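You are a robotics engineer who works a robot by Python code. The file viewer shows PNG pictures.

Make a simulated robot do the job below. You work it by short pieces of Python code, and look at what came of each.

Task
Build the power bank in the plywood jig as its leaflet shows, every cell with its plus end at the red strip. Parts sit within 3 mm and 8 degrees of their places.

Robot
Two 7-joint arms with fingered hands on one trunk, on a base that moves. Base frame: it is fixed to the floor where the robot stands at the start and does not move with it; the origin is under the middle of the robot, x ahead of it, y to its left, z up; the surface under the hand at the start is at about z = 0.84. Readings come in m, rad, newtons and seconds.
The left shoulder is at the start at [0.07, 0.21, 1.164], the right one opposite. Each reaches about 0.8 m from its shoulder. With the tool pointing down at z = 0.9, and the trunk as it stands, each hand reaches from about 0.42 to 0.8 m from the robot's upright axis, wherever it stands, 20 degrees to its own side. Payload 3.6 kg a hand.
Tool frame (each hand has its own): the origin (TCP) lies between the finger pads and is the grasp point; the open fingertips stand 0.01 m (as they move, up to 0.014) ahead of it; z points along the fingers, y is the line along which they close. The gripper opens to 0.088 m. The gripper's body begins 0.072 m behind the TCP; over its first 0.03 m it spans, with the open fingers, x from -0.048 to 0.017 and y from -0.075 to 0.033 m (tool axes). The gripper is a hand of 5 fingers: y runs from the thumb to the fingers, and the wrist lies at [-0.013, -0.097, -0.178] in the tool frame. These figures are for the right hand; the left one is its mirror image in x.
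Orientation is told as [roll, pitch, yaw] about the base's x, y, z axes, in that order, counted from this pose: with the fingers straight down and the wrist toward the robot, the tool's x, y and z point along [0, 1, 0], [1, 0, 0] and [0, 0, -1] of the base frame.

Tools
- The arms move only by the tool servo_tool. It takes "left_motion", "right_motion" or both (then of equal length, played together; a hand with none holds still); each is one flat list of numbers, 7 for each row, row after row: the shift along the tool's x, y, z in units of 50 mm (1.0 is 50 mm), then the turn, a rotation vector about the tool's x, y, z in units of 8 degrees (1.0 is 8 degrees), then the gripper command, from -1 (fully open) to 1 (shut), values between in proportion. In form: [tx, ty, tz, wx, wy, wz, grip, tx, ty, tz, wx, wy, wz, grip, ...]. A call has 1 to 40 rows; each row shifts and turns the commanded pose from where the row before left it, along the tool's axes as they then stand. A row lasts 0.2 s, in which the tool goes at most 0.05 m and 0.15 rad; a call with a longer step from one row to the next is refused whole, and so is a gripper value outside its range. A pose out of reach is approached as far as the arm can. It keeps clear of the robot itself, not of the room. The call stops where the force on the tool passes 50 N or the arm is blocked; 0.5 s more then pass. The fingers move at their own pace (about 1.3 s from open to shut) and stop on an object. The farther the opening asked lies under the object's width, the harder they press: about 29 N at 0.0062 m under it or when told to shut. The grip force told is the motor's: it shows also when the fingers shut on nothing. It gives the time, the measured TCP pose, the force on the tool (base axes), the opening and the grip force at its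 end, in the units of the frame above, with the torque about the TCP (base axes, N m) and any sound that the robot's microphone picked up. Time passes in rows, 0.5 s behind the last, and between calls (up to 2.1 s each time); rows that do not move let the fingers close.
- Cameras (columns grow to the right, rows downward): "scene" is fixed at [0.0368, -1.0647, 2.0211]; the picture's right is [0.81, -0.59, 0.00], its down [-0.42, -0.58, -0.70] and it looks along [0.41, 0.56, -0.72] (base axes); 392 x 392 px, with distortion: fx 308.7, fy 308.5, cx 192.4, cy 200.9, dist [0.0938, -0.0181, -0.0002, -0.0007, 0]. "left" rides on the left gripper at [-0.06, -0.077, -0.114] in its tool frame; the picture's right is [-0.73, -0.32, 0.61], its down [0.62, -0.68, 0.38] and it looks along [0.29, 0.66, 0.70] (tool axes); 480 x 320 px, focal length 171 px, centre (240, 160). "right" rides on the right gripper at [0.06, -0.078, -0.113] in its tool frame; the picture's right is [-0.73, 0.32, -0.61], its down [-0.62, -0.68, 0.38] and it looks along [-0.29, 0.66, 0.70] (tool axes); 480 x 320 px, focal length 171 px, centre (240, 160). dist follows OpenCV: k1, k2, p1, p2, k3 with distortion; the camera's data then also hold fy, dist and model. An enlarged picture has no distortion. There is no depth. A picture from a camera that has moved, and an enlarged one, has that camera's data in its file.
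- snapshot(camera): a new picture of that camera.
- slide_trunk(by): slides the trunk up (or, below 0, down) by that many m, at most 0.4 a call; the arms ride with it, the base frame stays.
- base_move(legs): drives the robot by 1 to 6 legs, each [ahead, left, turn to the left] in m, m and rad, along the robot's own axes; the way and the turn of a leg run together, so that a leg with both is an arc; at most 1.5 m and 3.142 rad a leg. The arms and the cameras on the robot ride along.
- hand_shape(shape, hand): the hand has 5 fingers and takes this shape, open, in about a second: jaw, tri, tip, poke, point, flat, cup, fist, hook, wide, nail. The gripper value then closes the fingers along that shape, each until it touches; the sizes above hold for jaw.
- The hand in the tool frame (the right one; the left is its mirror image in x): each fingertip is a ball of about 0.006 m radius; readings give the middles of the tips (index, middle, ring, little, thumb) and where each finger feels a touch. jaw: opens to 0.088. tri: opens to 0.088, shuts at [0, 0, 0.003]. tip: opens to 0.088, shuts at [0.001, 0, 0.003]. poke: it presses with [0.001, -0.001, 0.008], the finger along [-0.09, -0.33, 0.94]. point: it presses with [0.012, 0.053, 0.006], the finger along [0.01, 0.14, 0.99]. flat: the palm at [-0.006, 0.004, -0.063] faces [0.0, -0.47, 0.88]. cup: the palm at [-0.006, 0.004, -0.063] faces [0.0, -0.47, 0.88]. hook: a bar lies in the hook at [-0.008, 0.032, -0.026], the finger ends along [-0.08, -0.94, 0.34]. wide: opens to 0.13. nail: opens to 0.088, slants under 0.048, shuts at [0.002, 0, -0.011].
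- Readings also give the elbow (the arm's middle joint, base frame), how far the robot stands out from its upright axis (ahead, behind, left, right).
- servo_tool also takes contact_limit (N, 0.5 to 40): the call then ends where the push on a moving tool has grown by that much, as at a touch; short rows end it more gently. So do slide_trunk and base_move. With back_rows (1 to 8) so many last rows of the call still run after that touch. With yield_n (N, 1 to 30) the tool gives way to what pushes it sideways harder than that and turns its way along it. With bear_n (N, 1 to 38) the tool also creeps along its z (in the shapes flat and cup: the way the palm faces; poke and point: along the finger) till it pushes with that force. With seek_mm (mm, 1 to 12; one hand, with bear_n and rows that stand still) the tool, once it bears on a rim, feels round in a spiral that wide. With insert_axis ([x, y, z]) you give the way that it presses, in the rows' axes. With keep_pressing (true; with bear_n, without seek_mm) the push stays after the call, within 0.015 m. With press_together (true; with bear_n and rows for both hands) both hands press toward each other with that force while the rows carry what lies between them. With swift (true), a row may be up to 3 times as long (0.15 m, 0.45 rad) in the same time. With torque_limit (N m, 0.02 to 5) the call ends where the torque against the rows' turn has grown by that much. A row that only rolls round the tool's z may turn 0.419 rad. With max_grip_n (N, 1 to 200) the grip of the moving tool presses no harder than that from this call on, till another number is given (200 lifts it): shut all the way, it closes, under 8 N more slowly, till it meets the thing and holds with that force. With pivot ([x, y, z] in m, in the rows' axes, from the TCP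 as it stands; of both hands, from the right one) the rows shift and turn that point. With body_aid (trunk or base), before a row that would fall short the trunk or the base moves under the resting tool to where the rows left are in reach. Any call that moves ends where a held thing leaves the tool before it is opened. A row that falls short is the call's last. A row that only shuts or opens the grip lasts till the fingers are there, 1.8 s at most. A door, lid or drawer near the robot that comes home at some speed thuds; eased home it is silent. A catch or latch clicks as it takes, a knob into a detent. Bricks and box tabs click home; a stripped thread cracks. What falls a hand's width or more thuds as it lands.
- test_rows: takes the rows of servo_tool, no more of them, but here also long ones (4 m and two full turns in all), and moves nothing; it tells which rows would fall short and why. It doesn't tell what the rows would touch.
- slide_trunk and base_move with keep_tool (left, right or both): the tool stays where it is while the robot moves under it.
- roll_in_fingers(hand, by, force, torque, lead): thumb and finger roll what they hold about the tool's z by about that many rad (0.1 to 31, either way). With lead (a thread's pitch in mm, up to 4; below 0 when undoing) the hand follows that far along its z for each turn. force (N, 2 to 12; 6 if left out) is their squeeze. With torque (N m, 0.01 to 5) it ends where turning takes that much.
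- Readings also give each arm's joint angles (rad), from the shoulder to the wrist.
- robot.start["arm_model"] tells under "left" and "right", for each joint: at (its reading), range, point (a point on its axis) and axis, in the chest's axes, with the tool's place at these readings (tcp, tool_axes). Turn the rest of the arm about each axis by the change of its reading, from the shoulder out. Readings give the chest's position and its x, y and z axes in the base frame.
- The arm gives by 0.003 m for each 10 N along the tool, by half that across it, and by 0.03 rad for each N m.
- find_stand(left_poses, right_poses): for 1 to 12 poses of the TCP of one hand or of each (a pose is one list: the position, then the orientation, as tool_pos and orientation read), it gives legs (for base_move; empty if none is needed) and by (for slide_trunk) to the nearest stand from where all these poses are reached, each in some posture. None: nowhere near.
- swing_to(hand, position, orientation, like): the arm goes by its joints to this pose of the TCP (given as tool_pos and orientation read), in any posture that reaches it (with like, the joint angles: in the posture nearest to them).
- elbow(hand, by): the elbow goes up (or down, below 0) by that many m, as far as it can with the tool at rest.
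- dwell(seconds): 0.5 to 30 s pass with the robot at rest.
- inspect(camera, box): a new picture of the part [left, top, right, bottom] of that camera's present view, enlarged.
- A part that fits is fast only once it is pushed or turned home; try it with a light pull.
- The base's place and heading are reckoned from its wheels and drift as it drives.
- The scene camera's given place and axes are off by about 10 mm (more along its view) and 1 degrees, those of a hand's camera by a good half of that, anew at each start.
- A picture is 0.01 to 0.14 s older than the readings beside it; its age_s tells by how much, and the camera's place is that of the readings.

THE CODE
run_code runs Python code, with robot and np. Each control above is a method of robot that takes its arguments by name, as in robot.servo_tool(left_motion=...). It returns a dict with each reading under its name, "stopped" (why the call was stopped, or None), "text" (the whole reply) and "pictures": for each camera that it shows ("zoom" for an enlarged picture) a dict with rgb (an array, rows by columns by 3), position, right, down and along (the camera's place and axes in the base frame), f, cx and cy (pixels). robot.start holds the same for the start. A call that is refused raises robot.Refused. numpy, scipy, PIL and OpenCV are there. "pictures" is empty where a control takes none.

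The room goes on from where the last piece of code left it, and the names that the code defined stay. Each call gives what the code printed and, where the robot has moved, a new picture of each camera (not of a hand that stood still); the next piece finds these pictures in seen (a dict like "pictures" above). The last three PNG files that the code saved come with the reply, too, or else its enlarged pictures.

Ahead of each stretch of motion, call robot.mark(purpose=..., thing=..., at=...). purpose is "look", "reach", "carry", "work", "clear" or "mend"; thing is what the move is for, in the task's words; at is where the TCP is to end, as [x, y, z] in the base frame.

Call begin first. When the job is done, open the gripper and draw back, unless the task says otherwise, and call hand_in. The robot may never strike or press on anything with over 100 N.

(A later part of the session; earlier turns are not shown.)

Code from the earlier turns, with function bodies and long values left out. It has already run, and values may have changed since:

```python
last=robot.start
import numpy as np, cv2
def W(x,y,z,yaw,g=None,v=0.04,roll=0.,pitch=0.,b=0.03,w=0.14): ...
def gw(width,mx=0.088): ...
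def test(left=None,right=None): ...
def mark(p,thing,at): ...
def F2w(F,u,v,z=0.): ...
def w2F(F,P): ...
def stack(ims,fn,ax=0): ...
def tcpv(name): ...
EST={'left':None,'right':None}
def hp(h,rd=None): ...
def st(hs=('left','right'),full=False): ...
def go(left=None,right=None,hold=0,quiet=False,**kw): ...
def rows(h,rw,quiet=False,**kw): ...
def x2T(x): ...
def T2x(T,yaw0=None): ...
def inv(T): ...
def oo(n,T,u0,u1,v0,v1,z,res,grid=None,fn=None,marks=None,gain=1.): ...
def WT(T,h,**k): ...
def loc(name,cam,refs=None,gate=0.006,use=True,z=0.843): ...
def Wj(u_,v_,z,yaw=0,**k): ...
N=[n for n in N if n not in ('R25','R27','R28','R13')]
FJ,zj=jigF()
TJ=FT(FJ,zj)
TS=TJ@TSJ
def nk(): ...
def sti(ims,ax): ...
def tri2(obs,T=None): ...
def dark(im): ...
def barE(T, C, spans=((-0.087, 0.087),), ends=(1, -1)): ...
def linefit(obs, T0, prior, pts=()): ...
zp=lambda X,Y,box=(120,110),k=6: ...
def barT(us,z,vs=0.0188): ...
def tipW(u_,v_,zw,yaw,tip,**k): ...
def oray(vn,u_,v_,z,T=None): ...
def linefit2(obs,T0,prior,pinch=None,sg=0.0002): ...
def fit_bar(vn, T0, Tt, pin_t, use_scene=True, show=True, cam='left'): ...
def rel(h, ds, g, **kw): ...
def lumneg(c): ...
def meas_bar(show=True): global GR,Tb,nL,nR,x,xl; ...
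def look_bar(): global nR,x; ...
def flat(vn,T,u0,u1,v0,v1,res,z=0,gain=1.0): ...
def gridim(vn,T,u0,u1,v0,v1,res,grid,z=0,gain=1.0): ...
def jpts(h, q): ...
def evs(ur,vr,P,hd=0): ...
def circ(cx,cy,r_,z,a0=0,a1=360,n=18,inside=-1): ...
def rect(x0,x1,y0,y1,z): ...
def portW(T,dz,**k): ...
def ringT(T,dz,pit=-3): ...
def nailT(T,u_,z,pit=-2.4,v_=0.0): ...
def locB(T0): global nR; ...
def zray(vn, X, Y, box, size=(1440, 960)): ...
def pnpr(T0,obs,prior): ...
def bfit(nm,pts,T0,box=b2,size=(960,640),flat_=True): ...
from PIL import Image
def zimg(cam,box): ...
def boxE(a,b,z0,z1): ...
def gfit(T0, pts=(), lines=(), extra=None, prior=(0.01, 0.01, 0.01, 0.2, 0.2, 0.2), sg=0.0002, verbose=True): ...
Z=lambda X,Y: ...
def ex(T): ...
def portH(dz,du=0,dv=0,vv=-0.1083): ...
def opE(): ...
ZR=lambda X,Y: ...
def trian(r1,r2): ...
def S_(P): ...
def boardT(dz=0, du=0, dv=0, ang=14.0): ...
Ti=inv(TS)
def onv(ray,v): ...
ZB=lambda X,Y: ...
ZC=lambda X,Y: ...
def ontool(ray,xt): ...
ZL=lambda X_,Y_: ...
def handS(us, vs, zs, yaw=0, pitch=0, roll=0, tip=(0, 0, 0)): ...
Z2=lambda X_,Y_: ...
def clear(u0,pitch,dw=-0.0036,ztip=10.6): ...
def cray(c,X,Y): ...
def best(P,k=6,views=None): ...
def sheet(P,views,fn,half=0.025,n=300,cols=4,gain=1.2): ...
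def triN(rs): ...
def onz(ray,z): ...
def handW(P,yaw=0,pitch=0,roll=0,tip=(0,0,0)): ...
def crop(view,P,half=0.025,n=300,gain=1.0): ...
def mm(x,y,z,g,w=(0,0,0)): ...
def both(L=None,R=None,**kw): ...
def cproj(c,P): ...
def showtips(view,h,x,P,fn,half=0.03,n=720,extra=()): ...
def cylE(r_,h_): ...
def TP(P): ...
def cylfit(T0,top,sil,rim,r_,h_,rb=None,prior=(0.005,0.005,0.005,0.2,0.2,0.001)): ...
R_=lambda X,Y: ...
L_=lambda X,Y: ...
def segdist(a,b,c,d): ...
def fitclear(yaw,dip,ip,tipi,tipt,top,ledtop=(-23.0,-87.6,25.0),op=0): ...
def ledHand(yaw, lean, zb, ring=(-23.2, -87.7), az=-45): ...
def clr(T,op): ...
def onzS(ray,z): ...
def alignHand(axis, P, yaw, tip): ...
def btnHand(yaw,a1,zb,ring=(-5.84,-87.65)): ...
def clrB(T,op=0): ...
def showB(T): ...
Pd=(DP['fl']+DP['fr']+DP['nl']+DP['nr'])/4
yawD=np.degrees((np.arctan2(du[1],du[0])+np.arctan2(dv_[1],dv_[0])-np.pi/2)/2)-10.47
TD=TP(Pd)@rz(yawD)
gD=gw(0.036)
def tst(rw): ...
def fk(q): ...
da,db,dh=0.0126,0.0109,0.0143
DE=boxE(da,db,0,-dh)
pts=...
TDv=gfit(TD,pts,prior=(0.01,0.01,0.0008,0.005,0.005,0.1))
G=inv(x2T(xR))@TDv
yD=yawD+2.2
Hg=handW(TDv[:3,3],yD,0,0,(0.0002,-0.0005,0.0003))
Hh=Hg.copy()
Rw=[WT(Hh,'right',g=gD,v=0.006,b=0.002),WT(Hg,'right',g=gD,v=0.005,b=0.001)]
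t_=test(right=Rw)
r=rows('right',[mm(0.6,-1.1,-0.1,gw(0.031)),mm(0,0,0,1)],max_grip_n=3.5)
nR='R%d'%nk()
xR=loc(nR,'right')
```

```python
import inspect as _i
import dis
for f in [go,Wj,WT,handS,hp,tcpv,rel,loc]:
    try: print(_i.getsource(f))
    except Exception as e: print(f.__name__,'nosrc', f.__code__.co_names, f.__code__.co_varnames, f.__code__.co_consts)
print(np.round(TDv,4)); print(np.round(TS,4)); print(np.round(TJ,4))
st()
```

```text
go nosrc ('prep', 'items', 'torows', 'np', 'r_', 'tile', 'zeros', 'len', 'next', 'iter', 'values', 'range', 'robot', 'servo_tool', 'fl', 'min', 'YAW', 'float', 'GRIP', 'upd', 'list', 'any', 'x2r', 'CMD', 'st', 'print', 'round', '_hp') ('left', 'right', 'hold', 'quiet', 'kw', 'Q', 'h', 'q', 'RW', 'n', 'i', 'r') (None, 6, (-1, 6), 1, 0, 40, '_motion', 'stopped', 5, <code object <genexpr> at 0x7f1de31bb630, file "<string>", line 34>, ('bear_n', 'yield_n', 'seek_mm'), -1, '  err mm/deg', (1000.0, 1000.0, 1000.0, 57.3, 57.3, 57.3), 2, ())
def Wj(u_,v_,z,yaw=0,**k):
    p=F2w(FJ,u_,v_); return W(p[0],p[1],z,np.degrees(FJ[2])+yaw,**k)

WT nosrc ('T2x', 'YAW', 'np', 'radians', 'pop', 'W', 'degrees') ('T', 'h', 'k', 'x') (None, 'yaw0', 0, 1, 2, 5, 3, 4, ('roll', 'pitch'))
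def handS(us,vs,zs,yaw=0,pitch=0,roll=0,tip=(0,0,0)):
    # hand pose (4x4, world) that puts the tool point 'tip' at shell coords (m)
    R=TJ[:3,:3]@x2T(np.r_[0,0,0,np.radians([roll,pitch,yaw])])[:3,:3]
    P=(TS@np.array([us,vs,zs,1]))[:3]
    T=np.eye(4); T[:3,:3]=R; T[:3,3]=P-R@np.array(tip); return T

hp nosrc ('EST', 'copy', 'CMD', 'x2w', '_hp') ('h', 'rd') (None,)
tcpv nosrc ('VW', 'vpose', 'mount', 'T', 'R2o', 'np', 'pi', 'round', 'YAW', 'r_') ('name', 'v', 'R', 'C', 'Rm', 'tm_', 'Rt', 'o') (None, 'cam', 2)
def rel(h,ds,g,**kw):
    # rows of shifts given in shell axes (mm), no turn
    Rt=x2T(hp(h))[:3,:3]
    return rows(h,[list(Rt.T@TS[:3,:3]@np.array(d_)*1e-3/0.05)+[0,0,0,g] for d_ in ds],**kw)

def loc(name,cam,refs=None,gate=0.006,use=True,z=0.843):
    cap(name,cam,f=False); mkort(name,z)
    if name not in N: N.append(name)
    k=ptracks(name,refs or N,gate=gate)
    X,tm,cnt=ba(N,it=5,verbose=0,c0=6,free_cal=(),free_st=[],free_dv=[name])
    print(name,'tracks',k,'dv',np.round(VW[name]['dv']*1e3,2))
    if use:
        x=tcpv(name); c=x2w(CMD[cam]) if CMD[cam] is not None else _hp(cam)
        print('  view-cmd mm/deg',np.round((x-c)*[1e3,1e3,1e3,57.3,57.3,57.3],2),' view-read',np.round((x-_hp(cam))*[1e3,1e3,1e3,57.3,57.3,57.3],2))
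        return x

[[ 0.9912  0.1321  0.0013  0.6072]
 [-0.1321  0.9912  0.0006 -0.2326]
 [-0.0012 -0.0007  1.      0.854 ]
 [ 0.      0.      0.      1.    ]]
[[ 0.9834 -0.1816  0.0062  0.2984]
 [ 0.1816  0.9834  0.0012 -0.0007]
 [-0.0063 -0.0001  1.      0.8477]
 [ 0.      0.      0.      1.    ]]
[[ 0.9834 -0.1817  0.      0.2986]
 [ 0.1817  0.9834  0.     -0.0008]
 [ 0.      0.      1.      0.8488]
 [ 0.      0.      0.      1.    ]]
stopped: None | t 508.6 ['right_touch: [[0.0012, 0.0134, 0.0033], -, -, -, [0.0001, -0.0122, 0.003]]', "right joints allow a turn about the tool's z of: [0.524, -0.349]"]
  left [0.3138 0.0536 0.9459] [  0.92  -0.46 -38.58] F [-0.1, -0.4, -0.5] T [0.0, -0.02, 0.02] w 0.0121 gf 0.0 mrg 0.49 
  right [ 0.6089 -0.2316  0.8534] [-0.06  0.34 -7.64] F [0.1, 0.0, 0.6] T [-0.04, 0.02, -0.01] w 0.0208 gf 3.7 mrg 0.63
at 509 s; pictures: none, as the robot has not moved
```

```python
EST['right']=xR.copy()
print(hp('right'))
uv=w2F(FJ,xR[0],xR[1]); print(uv)
TH_d=inv(x2T(xR))@TDv
print(np.round(TH_d,4))
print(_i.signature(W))
Th=handS(0.0173,-0.0874,0.046,0)
print(T2x(Th))
Q=[Wj(uv[0],uv[1],0.872,-18,g=1,v=0.06),Wj(uv[0]-0.02,uv[1]+0.01,0.915,-17,g=1,v=0.12,b=0.015),Wj(0.05,-0.11,0.918,-2,g=1,v=0.18,b=0.02),WT(Th,'right',g=1,v=0.1)]
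r=test(right=Q); print(r if not isinstance(r,dict) else r.get('text'))
```

```text
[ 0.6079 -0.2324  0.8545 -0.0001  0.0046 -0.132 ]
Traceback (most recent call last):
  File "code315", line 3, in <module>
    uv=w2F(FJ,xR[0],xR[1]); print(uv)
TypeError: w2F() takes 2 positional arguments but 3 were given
at 509 s; pictures: none, as the robot has not moved
```

```python
uv=w2F(FJ,xR[:2]); print(uv)
TH_d=inv(x2T(xR))@TDv
print(np.round(TH_d,4))
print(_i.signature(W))
Th=handS(0.0173,-0.0874,0.046,0)
print(T2x(Th))
Q=[Wj(uv[0],uv[1],0.872,-18,g=1,v=0.06),Wj(uv[0]-0.02,uv[1]+0.01,0.915,-17,g=1,v=0.12,b=0.015),Wj(0.05,-0.11,0.918,-2,g=1,v=0.18,b=0.02),WT(Th,'right',g=1,v=0.1)]
r=test(right=Q); print(r if not isinstance(r,dict) else r.get('text'))
```

```text
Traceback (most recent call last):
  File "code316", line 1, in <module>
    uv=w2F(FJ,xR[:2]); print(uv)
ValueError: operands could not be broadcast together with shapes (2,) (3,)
at 509 s; pictures: none, as the robot has not moved
```

```python
uv=(inv(TJ)@np.r_[xR[:3],1])[:2]; print(uv, F2w(FJ,*uv))
TH_d=inv(x2T(xR))@TDv
print(np.round(TH_d,4))
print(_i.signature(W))
Th=handS(0.0173,-0.0874,0.046,0)
print(T2x(Th))
Q=[Wj(uv[0],uv[1],0.872,-18,g=1,v=0.06),Wj(uv[0]-0.02,uv[1]+0.01,0.915,-17,g=1,v=0.12,b=0.015),Wj(0.05,-0.11,0.918,-2,g=1,v=0.18,b=0.02),WT(Th,'right',g=1,v=0.1)]
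r=test(right=Q); print(r if not isinstance(r,dict) else r.get('text'))
```

```text
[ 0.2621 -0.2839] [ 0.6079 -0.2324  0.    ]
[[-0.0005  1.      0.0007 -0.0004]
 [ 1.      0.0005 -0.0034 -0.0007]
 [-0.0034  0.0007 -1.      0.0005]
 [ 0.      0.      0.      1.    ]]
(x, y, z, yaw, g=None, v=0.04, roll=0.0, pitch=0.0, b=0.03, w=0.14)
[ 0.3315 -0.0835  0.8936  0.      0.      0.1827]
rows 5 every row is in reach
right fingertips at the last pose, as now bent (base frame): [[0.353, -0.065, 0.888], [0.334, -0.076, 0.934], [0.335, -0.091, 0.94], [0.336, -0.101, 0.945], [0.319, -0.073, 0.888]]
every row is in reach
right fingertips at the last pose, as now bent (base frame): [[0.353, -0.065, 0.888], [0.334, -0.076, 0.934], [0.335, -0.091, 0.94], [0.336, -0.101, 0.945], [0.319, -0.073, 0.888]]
at 509 s; pictures: scene
```

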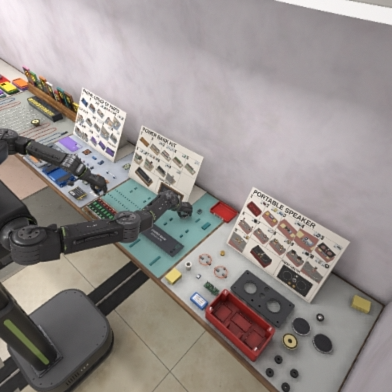

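```python
mark('carry','display',Th[:3,3])
go(right=Q,hold=2)
st(full=False)
nR='R%d'%nk(); xR=loc(nR,'right'); xL=loc('L48','left')
print(nR, S_(xR[:3]), np.degrees(xR[3:]))
```

```text
Traceback (most recent call last):
  File "code318", line 2, in <module>
    go(right=Q,hold=2)
    ~~^^^^^^^^^^^^^^^^
Refused: row 2 steps farther than a row can; nothing moved
at 509 s; pictures: scene
```

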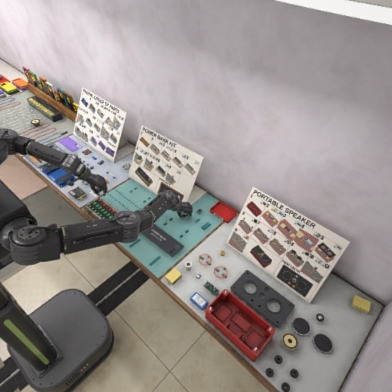

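```python
Q=[Wj(uv[0],uv[1],0.872,-18,g=1,v=0.008,b=0.005),Wj(uv[0]-0.02,uv[1]+0.01,0.915,-17,g=1,v=0.02,b=0.015),Wj(0.05,-0.11,0.918,-2,g=1,v=0.032,b=0.02),WT(Th,'right',g=1,v=0.014)]
r=test(right=Q)
mark('carry','display',Th[:3,3])
go(right=Q,hold=2)
nR='R%d'%nk(); xR=loc(nR,'right'); xL=loc('L48','left')
print(nR, S_(xR[:3]), np.degrees(xR[3:]))
```

```text
rows 18 every row is in reach
right fingertips at the last pose, as now bent (base frame): [[0.354, -0.065, 0.888], [0.335, -0.076, 0.934], [0.335, -0.091, 0.94], [0.336, -0.101, 0.945], [0.32, -0.073, 0.888]]
stopped: None | t 513.5 ['right_mean force: [0.2, -0.08, -0.14]', 'right_touch: [[-0.0002, 0.0142, 0.0043], -, -, -, [-0.0003, -0.0125, 0.0027]]', "right joints allow a turn about the tool's z of: [1.745, -1.047]"]
  right [ 0.3304 -0.0836  0.8902] [ 0.34 -0.57 10.41] F [-0.9, 0.4, 0.3] T [0.01, 0.01, 0.02] w 0.0203 gf 3.8 mrg 0.03 
  err mm/deg right [-1.18 -0.11 -3.37  0.34 -0.57 -0.06]
R130 tracks (189, 1511) dv [2.04 0.6  0.3  2.01 1.49 0.77]
  view-cmd mm/deg [-0.02 -1.22 -2.83  0.32 -0.39 -0.05]  view-read [ 1.15 -1.12  0.54 -0.03  0.19  0.01]
L48 tracks (221, 1601) dv [ 0.23 -0.24  0.2   1.81  0.41 -2.45]
  view-cmd mm/deg [ 0.99  0.04  0.38 -0.07 -0.03 -0.21]  view-read [ 0.99  0.04  0.38 -0.07 -0.03 -0.21]
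R130 [ 17.07 -88.6   43.17] [ 0.3176 -0.3858 10.4187]
at 514 s; pictures: scene, right, 5415_zoom.png, 5416_zoom.png, 5417_zoom.png
```

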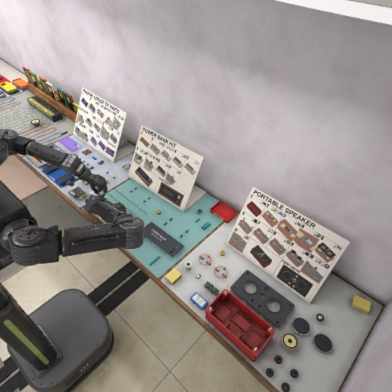

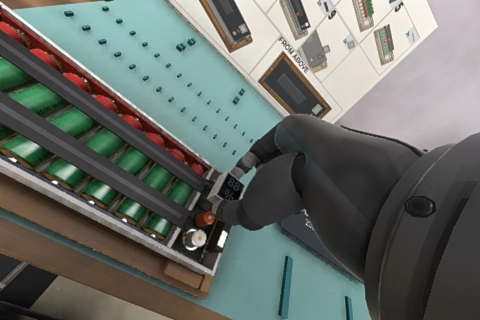

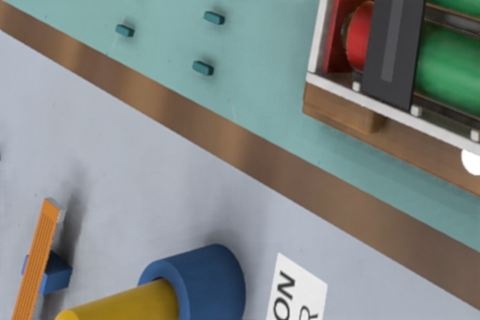

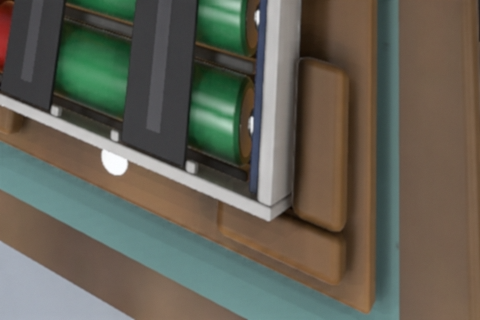

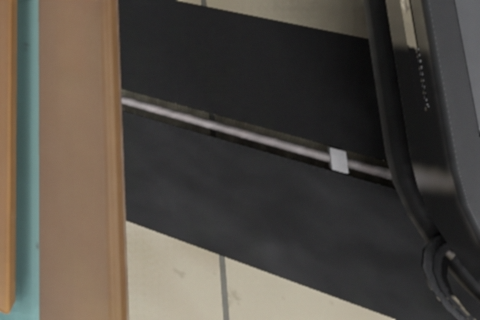

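```python
print(last['right_joint angles'], [j['range'] for j in robot.start['arm_model']['right']['joints']] if 'joints' in robot.start['arm_model']['right'] else robot.start['arm_model']['right'].keys())
Td=x2T(xR)@TH_d
Pd=(Td@np.array([0,0,-0.010,1]))[:3]
FR=rect(0.0045,0.0312,-0.099,-0.0767,0.0095)
cR=showtips(nR,'right',xR,Pd,'a.png',0.035,900,extra=[(Td,DE),(TS,FR)])
cLf=showtips('L48','left',xL,Pd,'b.png',0.035,900,extra=[(Td,DE),(TS,FR)])
```

```text
[1.333, 0.524, -1.866, 2.016, 0.524, -1.384, 1.728] dict_keys(['at', 'range', 'point', 'axis', 'slides', 'tcp', 'tool_axes', 'R'])
at 514 s; pictures: a.png, b.png
```

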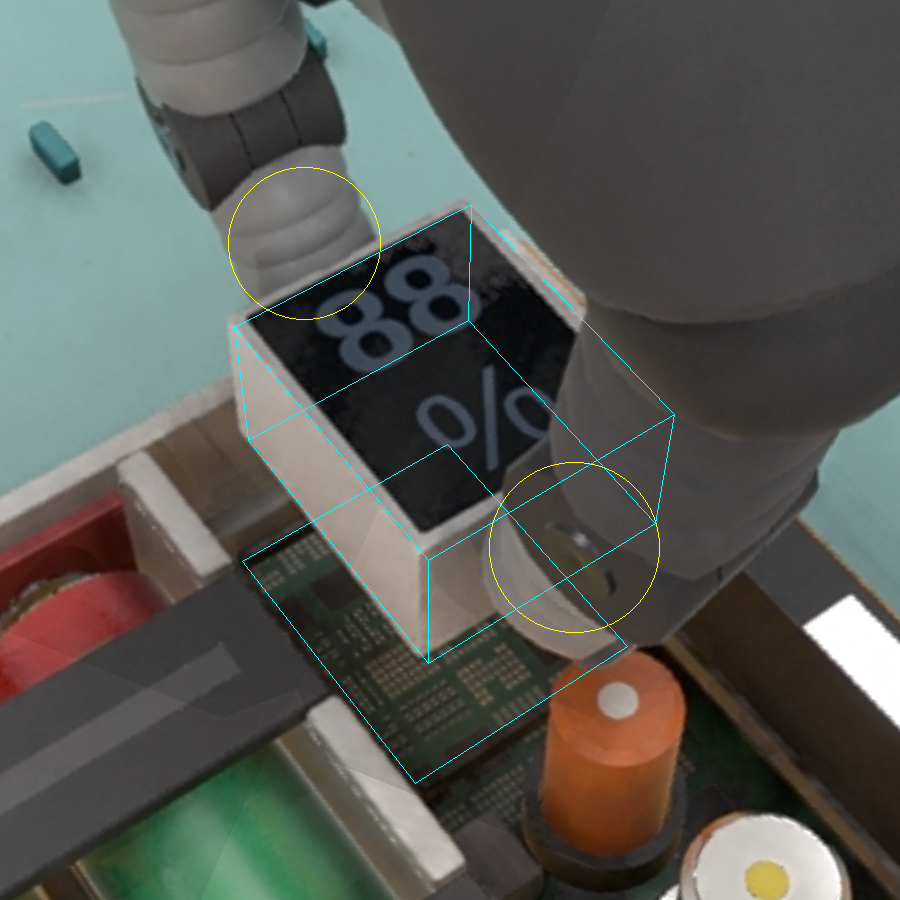

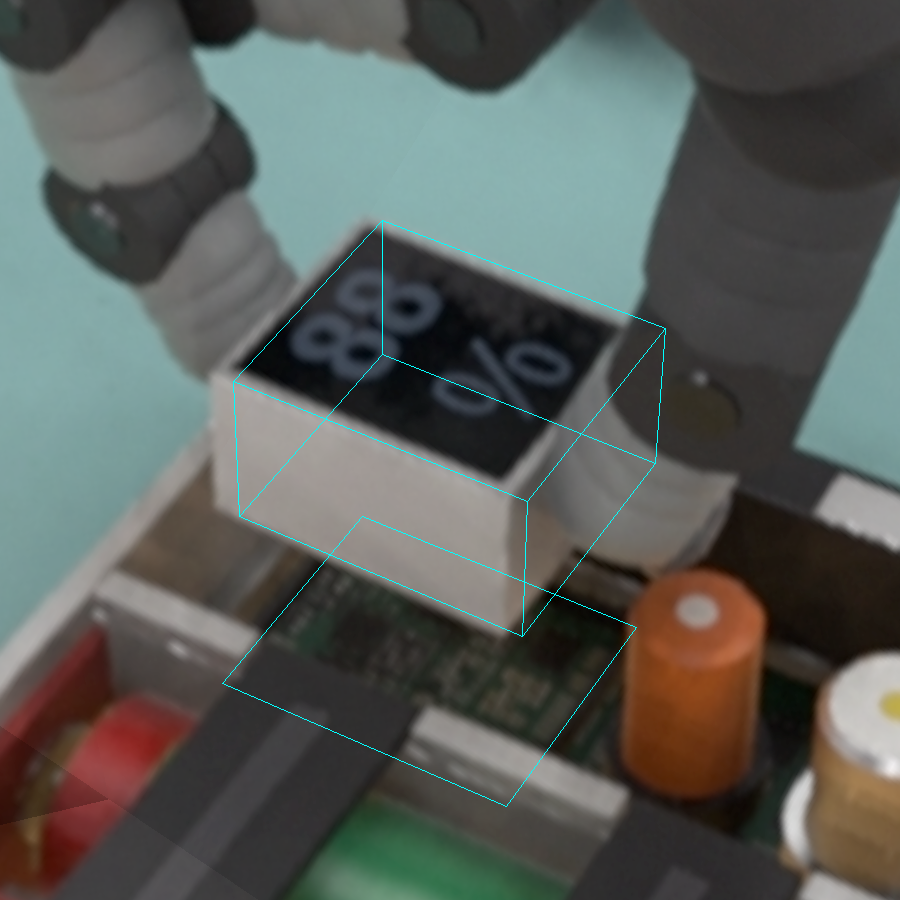

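```python
pts=[(R_(228,322),(da,db,0)),(R_(468,198),(da,-db,0)),(R_(421,548),(-da,db,0)),(R_(428,660),(-da,db,-dh)),(R_(240,432),(da,db,-dh)),
(L_(211,375),(da,db,0)),(L_(367,217),(da,-db,0)),(L_(507,497),(-da,db,0)),(L_(508,634),(-da,db,-dh)),(L_(216,507),(da,db,-dh))]
Td=gfit(Td,pts)
def shw(T):
    M=Ti@T; from scipy.spatial.transform import Rotation as Ro
    print('shell mm',np.round(M[:3,3]*1e3,2),'rpy',np.round(Ro.from_matrix(M[:3,:3]).as_euler('xyz',degrees=True),2))
shw(Td)
cR=showtips(nR,'right',xR,Pd,'a.png',0.035,900,extra=[(Td,DE),(TS,FR)])
cLf=showtips('L48','left',xL,Pd,'b.png',0.035,900,extra=[(Td,DE),(TS,FR)])
Pf=(TS@np.array([0.0179,-0.0878,0.009,1]))[:3]
im,cc=crop(nR,Pf,0.028,1000,2.2); Image.fromarray(im).save('c.png')
```

```text
pt res [0.28 0.44 0.05 0.91 0.2  0.6  0.11 0.33 0.23 0.74] line res [] extra []
 sd [0.16 0.18 0.27 0.49 0.43 0.3 ]
shell mm [ 17.93 -89.31  41.93] rpy [ 0.41 -1.38  0.06]
at 514 s; pictures: a.png, b.png, c.png
```

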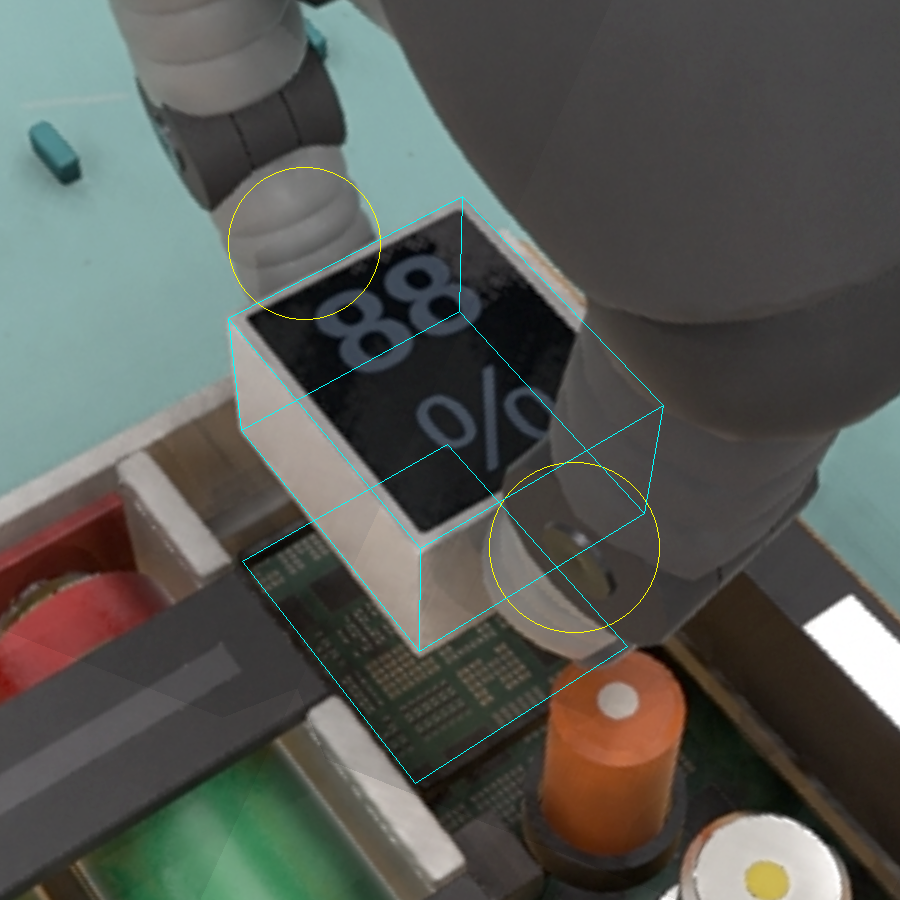

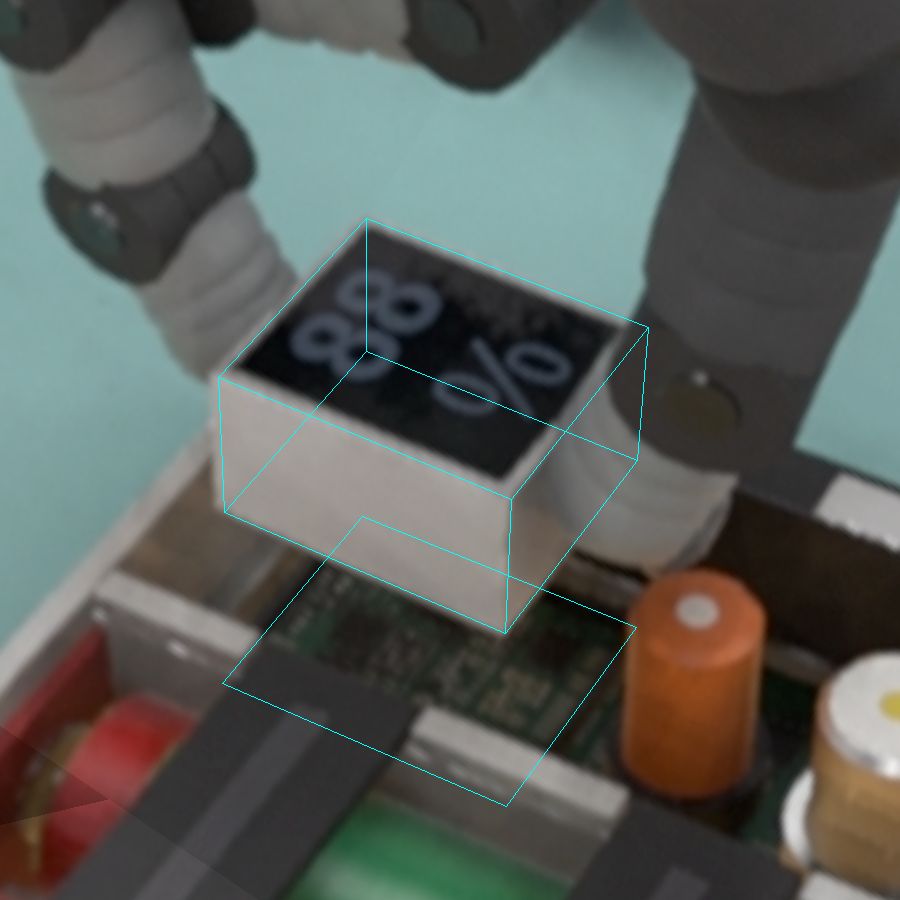

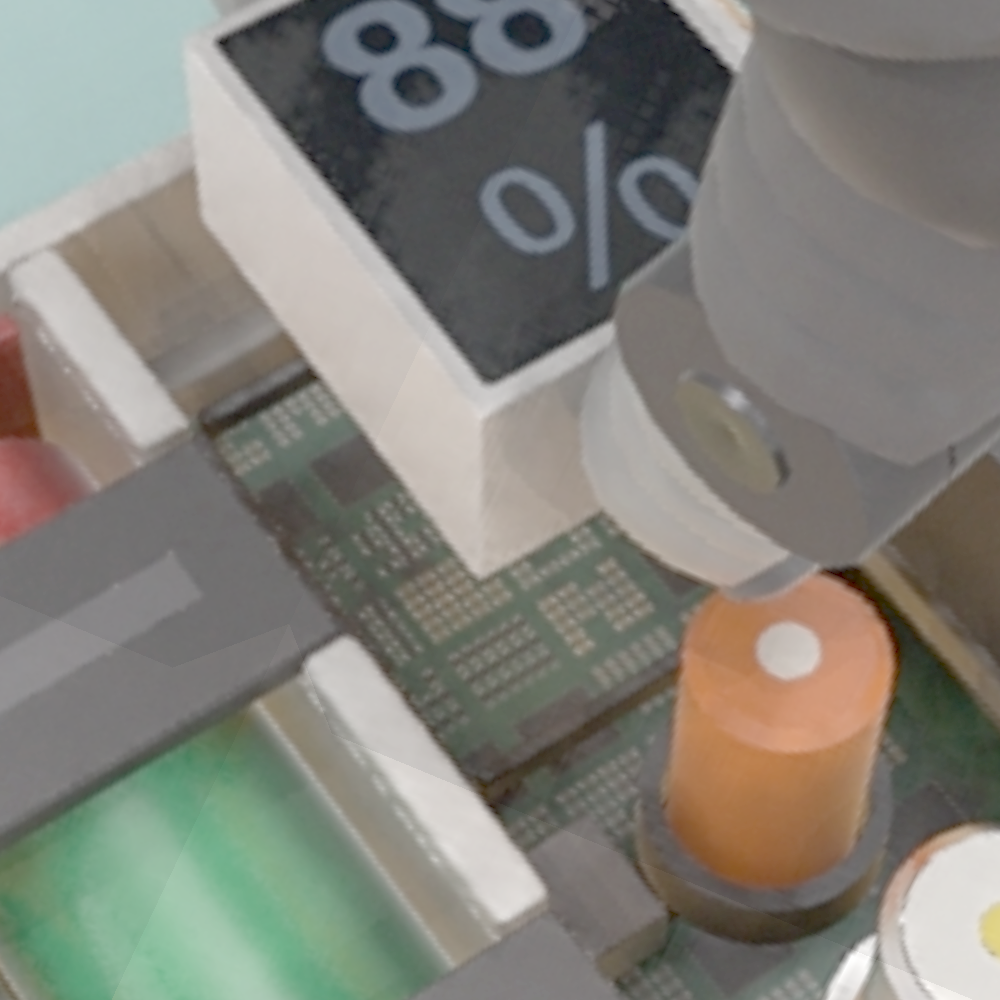

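```python
for nm,a,b in [('btn',(618,701),(695,611)),('led',(767,879),(894,705))]:
    p=triN([R_(*a),L_(*b)]); print(nm, p if not isinstance(p,tuple) else (S_(p[0]),p[1:]))
    if not isinstance(p,tuple): print(S_(p))
    print(' R',onzS(R_(*a),0.0262 if nm=='btn' else 0.0257),' L',onzS(L_(*b),0.0262 if nm=='btn' else 0.0257))
for a,b in [((228,322),(211,375)),((468,198),(367,217)),((421,548),(507,497)),((428,660),(508,634))]:
    p=triN([R_(*a),L_(*b)]); print((S_(p[0]),p[1:]) if isinstance(p,tuple) else S_(p))
# frame features in the bright crop
for q in [(200,418),(215,438),(318,378),(478,781),(497,808),(680,672),(680,655)]:
    print(q, onzS(cray(cc,*q),0.0095))
```

```text
btn (array([ -5.68, -88.28,  26.37]), (array([0.28, 0.28]),))
 R [  4.6144 -98.7938   0.0262]  L [   4.8297 -111.3544    0.0262]
led (array([-22.41, -88.66,  24.47]), (array([0.35, 0.35]),))
 R [-16.1777 -98.375    0.0257]  L [ -14.8847 -109.8521    0.0257]
(array([ 31.02, -78.49,  41.89]), (array([0.38, 0.38]),))
(array([  30.92, -100.96,   41.43]), (array([0.15, 0.15]),))
(array([  5.65, -78.62,  41.45]), (array([0.15, 0.15]),))
(array([  5.29, -78.63,  26.9 ]), (array([0.33, 0.33]),))
(200, 418) [ 37.6659 -79.3585   0.0095]
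(215, 438) [ 35.9219 -79.3438   0.0095]
(318, 378) [ 36.0662 -86.8048   0.0095]
(478, 781) [  7.8997 -79.3767   0.0095]
(497, 808) [  5.9029 -79.3007   0.0095]
(680, 672) [  7.0763 -92.8558   0.0095]
(680, 655) [  7.9762 -93.5165   0.0095]
at 514 s; pictures: none, as the robot has not moved
```

```python
for nm,a,b in [('btn',(618,701),(695,611)),('led',(767,879),(894,705))]:
    z=26.2 if nm=='btn' else 25.7
    print(nm,' R',onzS(R_(*a),z),' L',onzS(L_(*b),z))
for q in [(200,418),(215,438),(318,378),(478,781),(497,808),(680,672),(680,655)]:
    print(q, onzS(cray(cc,*q),9.5), onzS(cray(cc,*q),7.5))
a=oo(nR,TS,-0.015,0.042,-0.112,-0.068,0.0095,0.00005,grid=0.005,gain=2.5)
Image.fromarray(a).save('a.png') if isinstance(a,np.ndarray) else a.save('a.png')
```

```text
btn  R [ -5.9174 -88.2978  26.2   ]  L [ -5.3185 -88.5295  26.2   ]
led  R [-23.1073 -88.1478  25.7   ]  L [-22.4005 -87.6487  25.7   ]
(200, 418) [ 31.8492 -76.7282   9.5   ] [ 33.075  -77.2825   7.5   ]
(215, 438) [ 30.2106 -76.7144   9.5   ] [ 31.4142 -77.2685   7.5   ]
(318, 378) [ 30.3462 -83.7243   9.5   ] [ 31.5516 -84.3734   7.5   ]
(478, 781) [  3.8827 -76.7453   9.5   ] [  4.7292 -77.2998   7.5   ]
(497, 808) [  2.0066 -76.6739   9.5   ] [  2.8277 -77.2275   7.5   ]
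(680, 672) [  3.109  -89.4094   9.5   ] [  3.9451 -90.1357   7.5   ]
(680, 655) [  3.9546 -90.0302   9.5   ] [  4.8021 -90.7649   7.5   ]
at 514 s; pictures: a.png
```

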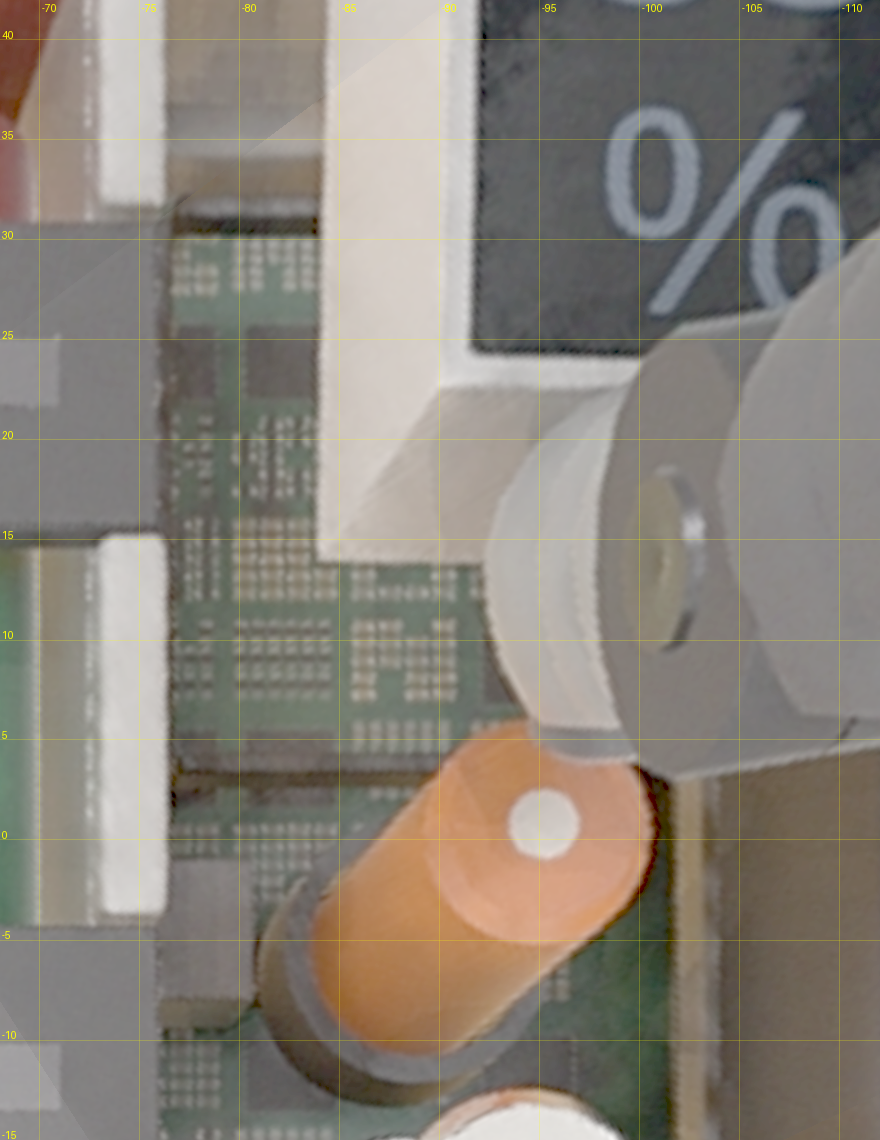

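```python
TH_d=inv(x2T(xR))@Td
EST['right']=None
mark('carry','display',(TS@np.array([0.0167,-0.0873,0.0375,1]))[:3])
rel('right',[(-0.4,1.2,-2.8),(0,0,-2.6),(0,0,0)],1,contact_limit=3)
nR='R%d'%nk(); xR=loc(nR,'right'); xL=loc('L49','left')
print(nR, S_(xR[:3]), np.degrees(xR[3:]))
Td=x2T(xR)@TH_d; shw(Td)
Pd=(Td@np.array([0,0,-0.008,1]))[:3]
cR=showtips(nR,'right',xR,Pd,'a.png',0.03,900,extra=[(Td,DE),(TS,FR)])
cLf=showtips('L49','left',xL,Pd,'b.png',0.03,900,extra=[(Td,DE),(TS,FR)])
```

```text
stopped: None | t 514.5 ['right_touch: [[0.0006, 0.014, 0.0023], -, -, -, [-0.0003, -0.0145, 0.0043]]', "right joints allow a turn about the tool's z of: [1.571, -1.047]"]
  right [ 0.3295 -0.0826  0.8865] [ 0.34 -0.57 10.41] F [0.3, -0.1, 1.7] T [-0.03, 0.04, 0.04] w 0.0203 gf 4.1 mrg 0.04 
R131 tracks (197, 1772) dv [ 1.09 -0.43 -1.03  1.5   1.39  0.12]
  view-cmd mm/deg [ 1.    0.28 -0.32  0.02  0.23  0.04]  view-read [ 1.    0.28 -0.32  0.02  0.23  0.04]
L49 tracks (236, 1866) dv [ 0.19 -0.23  0.2   1.78  0.5  -2.41]
  view-cmd mm/deg [ 0.95  0.04  0.38 -0.07 -0.03 -0.21]  view-read [ 0.95  0.04  0.38 -0.07 -0.03 -0.21]
R131 [ 16.54 -86.12  38.6 ] [ 0.3606 -0.3448 10.4513]
shell mm [ 17.4  -86.83  37.37] rpy [ 0.45 -1.34  0.1 ]
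at 515 s; pictures: scene, right, a.png, b.png
```

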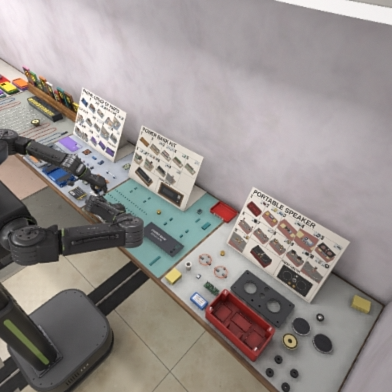

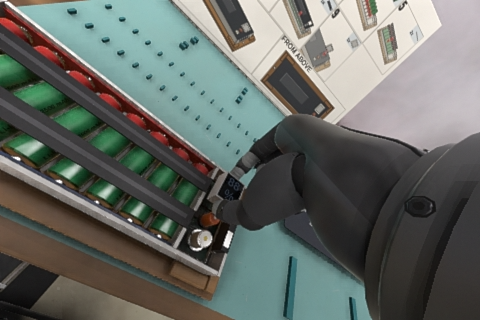

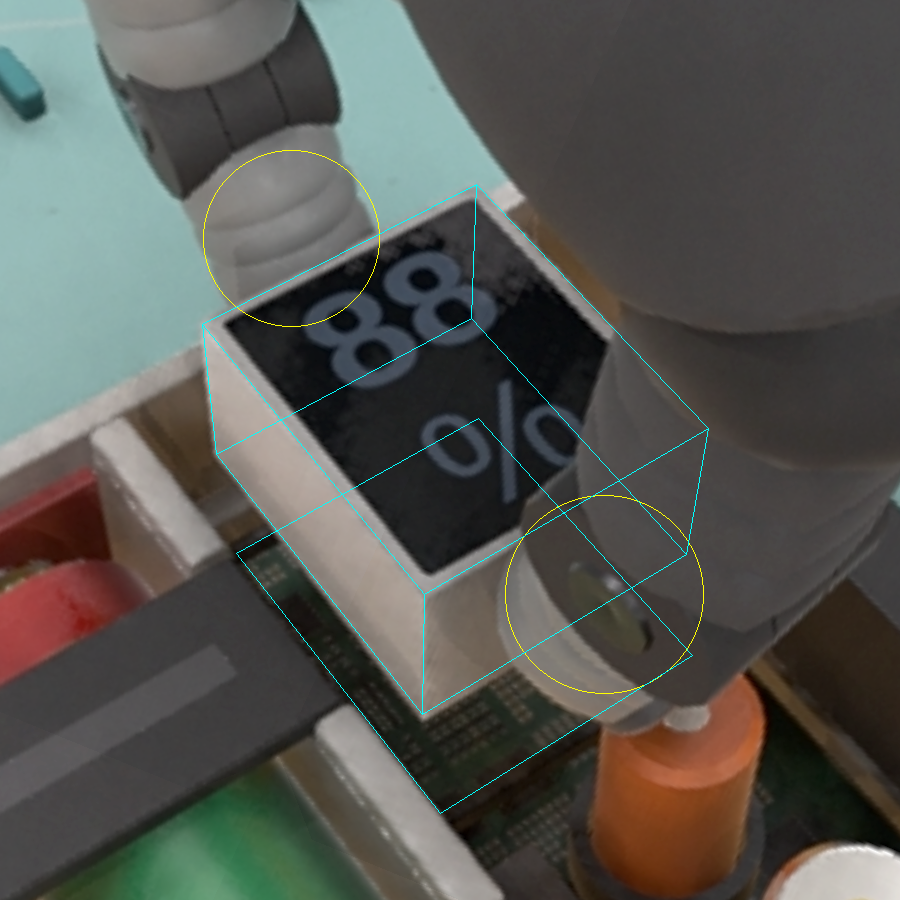

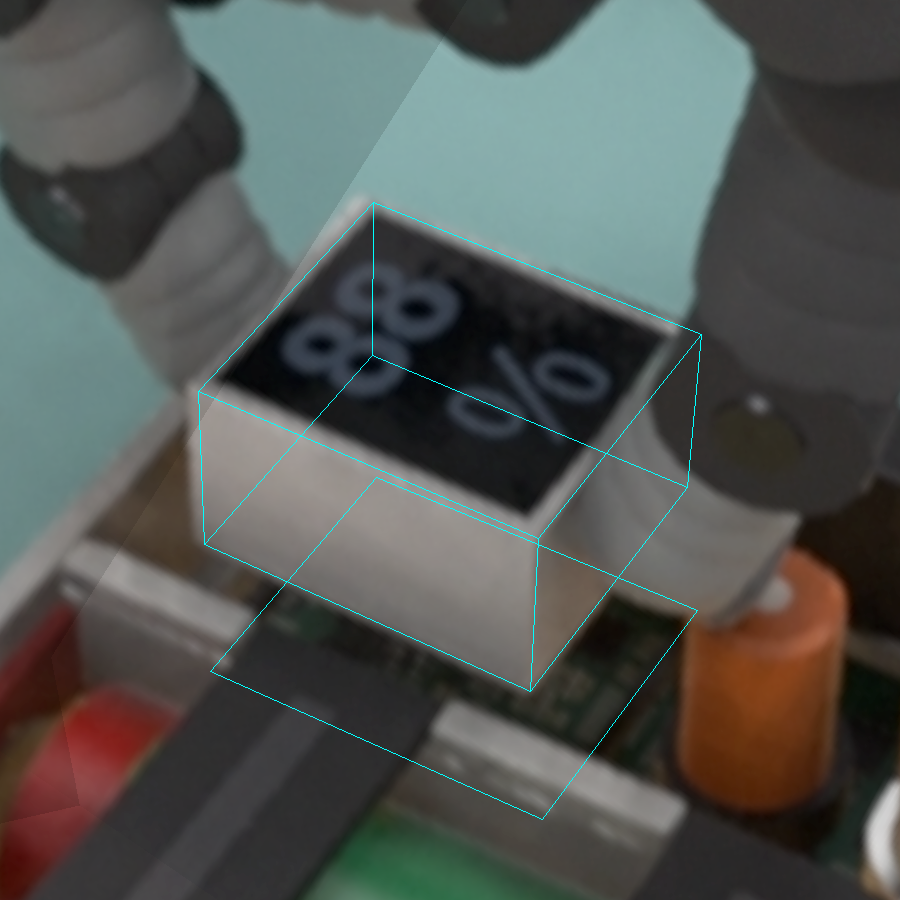

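```python
for a,b in [((203,327),(187,386)),((476,187),(361,195)),((424,592),(535,535)),((423,714),(530,690)),((688,717),(768,594))]:
    p=triN([R_(*a),L_(*b)]); print(S_(p[0]),p[1:])
ims=[oo(n_,TS,-0.015,0.042,-0.105,-0.064,0.0228,0.00006,grid=0.005,gain=2.0) for n_ in (nR,'L49')]
stack(ims,'a.png',1)
ims=[oo(n_,TS,-0.015,0.042,-0.105,-0.064,0.0095,0.00006,grid=0.005,gain=2.5) for n_ in (nR,'R130')]
stack(ims,'b.png',1)
print(best((TS@np.array([0.0179,-0.0878,0.009,1]))[:3],10))
```

```text
[ 30.92 -76.31  36.95] (array([0.42, 0.42]),)
[ 31.21 -98.42  36.61] (array([0.51, 0.51]),)
[  5.   -76.03  37.17] (array([0.07, 0.07]),)
[  5.13 -75.84  22.93] (array([0.03, 0.03]),)
[ -5.86 -88.4   26.05] (array([0.36, 0.36]),)
[(np.float64(0.12859952668137445), 'R51'), (np.float64(0.1434402037418474), 'R54'), (np.float64(0.14454041113534644), 'R50'), (np.float64(0.15547126236470718), 'R53'), (np.float64(0.15736338482447093), 'L25'), (np.float64(0.16057005223108103), 'R61'), (np.float64(0.16159303093408617), 'R57'), (np.float64(0.16202635233483886), 'R52'), (np.float64(0.1622481533369408), 'L45'), (np.float64(0.1625964708329019), 'L24')]
at 515 s; pictures: a.png, b.png
```

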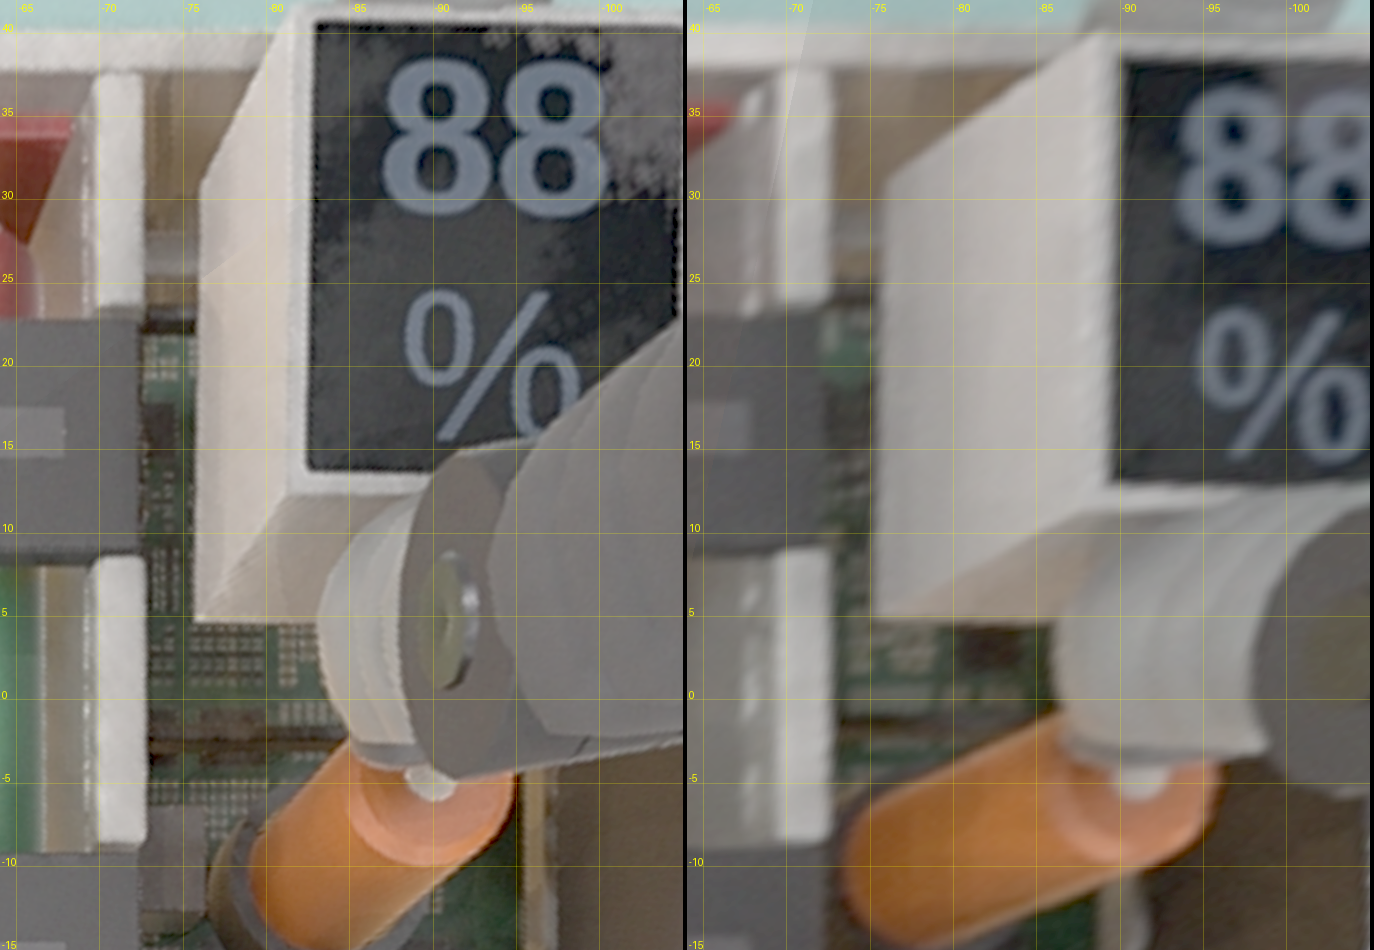

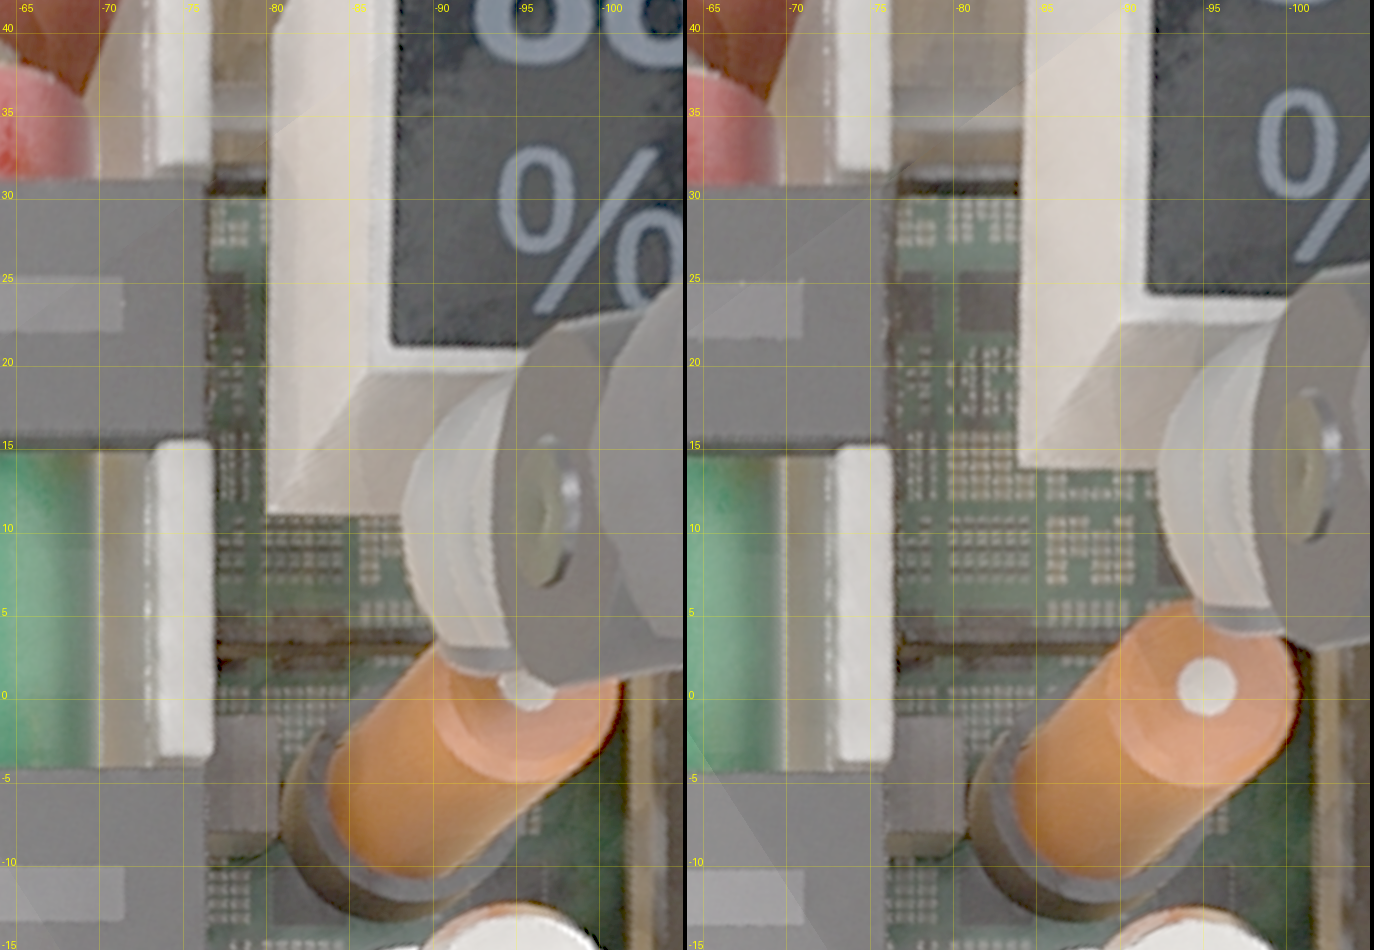

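```python
rel('right',[(-0.3,-1.1,0.6),(0,0,0)],1)
nR='R%d'%nk(); xR=loc(nR,'right'); xL=loc('L50','left')
print(nR, S_(xR[:3]), np.degrees(xR[3:]))
ims=[oo(n_,TS,-0.015,0.042,-0.105,-0.064,0.0232,0.00006,grid=0.005,gain=2.0) for n_ in (nR,'L50')]
stack(ims,'a.png',1)
```

```text
stopped: None | t 515.6 ['right_touch: [[0.0002, 0.0136, 0.0041], -, -, -, [0.001, -0.013, 0.0043]]', "right joints allow a turn about the tool's z of: [1.571, -1.047]"]
  right [ 0.3302 -0.0848  0.8867] [ 0.34 -0.57 10.41] F [0.6, 0.0, 0.6] T [0.02, -0.03, 0.01] w 0.02 gf 3.8 mrg 0.04 
R132 tracks (201, 2000) dv [ 1.   -0.98 -0.65  2.9   2.53  0.92]
  view-cmd mm/deg [ 1.    1.07 -0.29 -0.03  0.2   0.01]  view-read [ 1.    1.07 -0.29 -0.03  0.2   0.01]
L50 tracks (289, 2200) dv [ 0.27 -0.31  0.13  1.79  0.22 -2.52]
  view-cmd mm/deg [ 0.91 -0.05  0.32 -0.06  0.07 -0.21]  view-read [ 0.91 -0.05  0.32 -0.06  0.07 -0.21]
R132 [ 16.98 -87.57  38.84] [ 0.3174 -0.3771 10.4212]
at 516 s; pictures: scene, a.png
```

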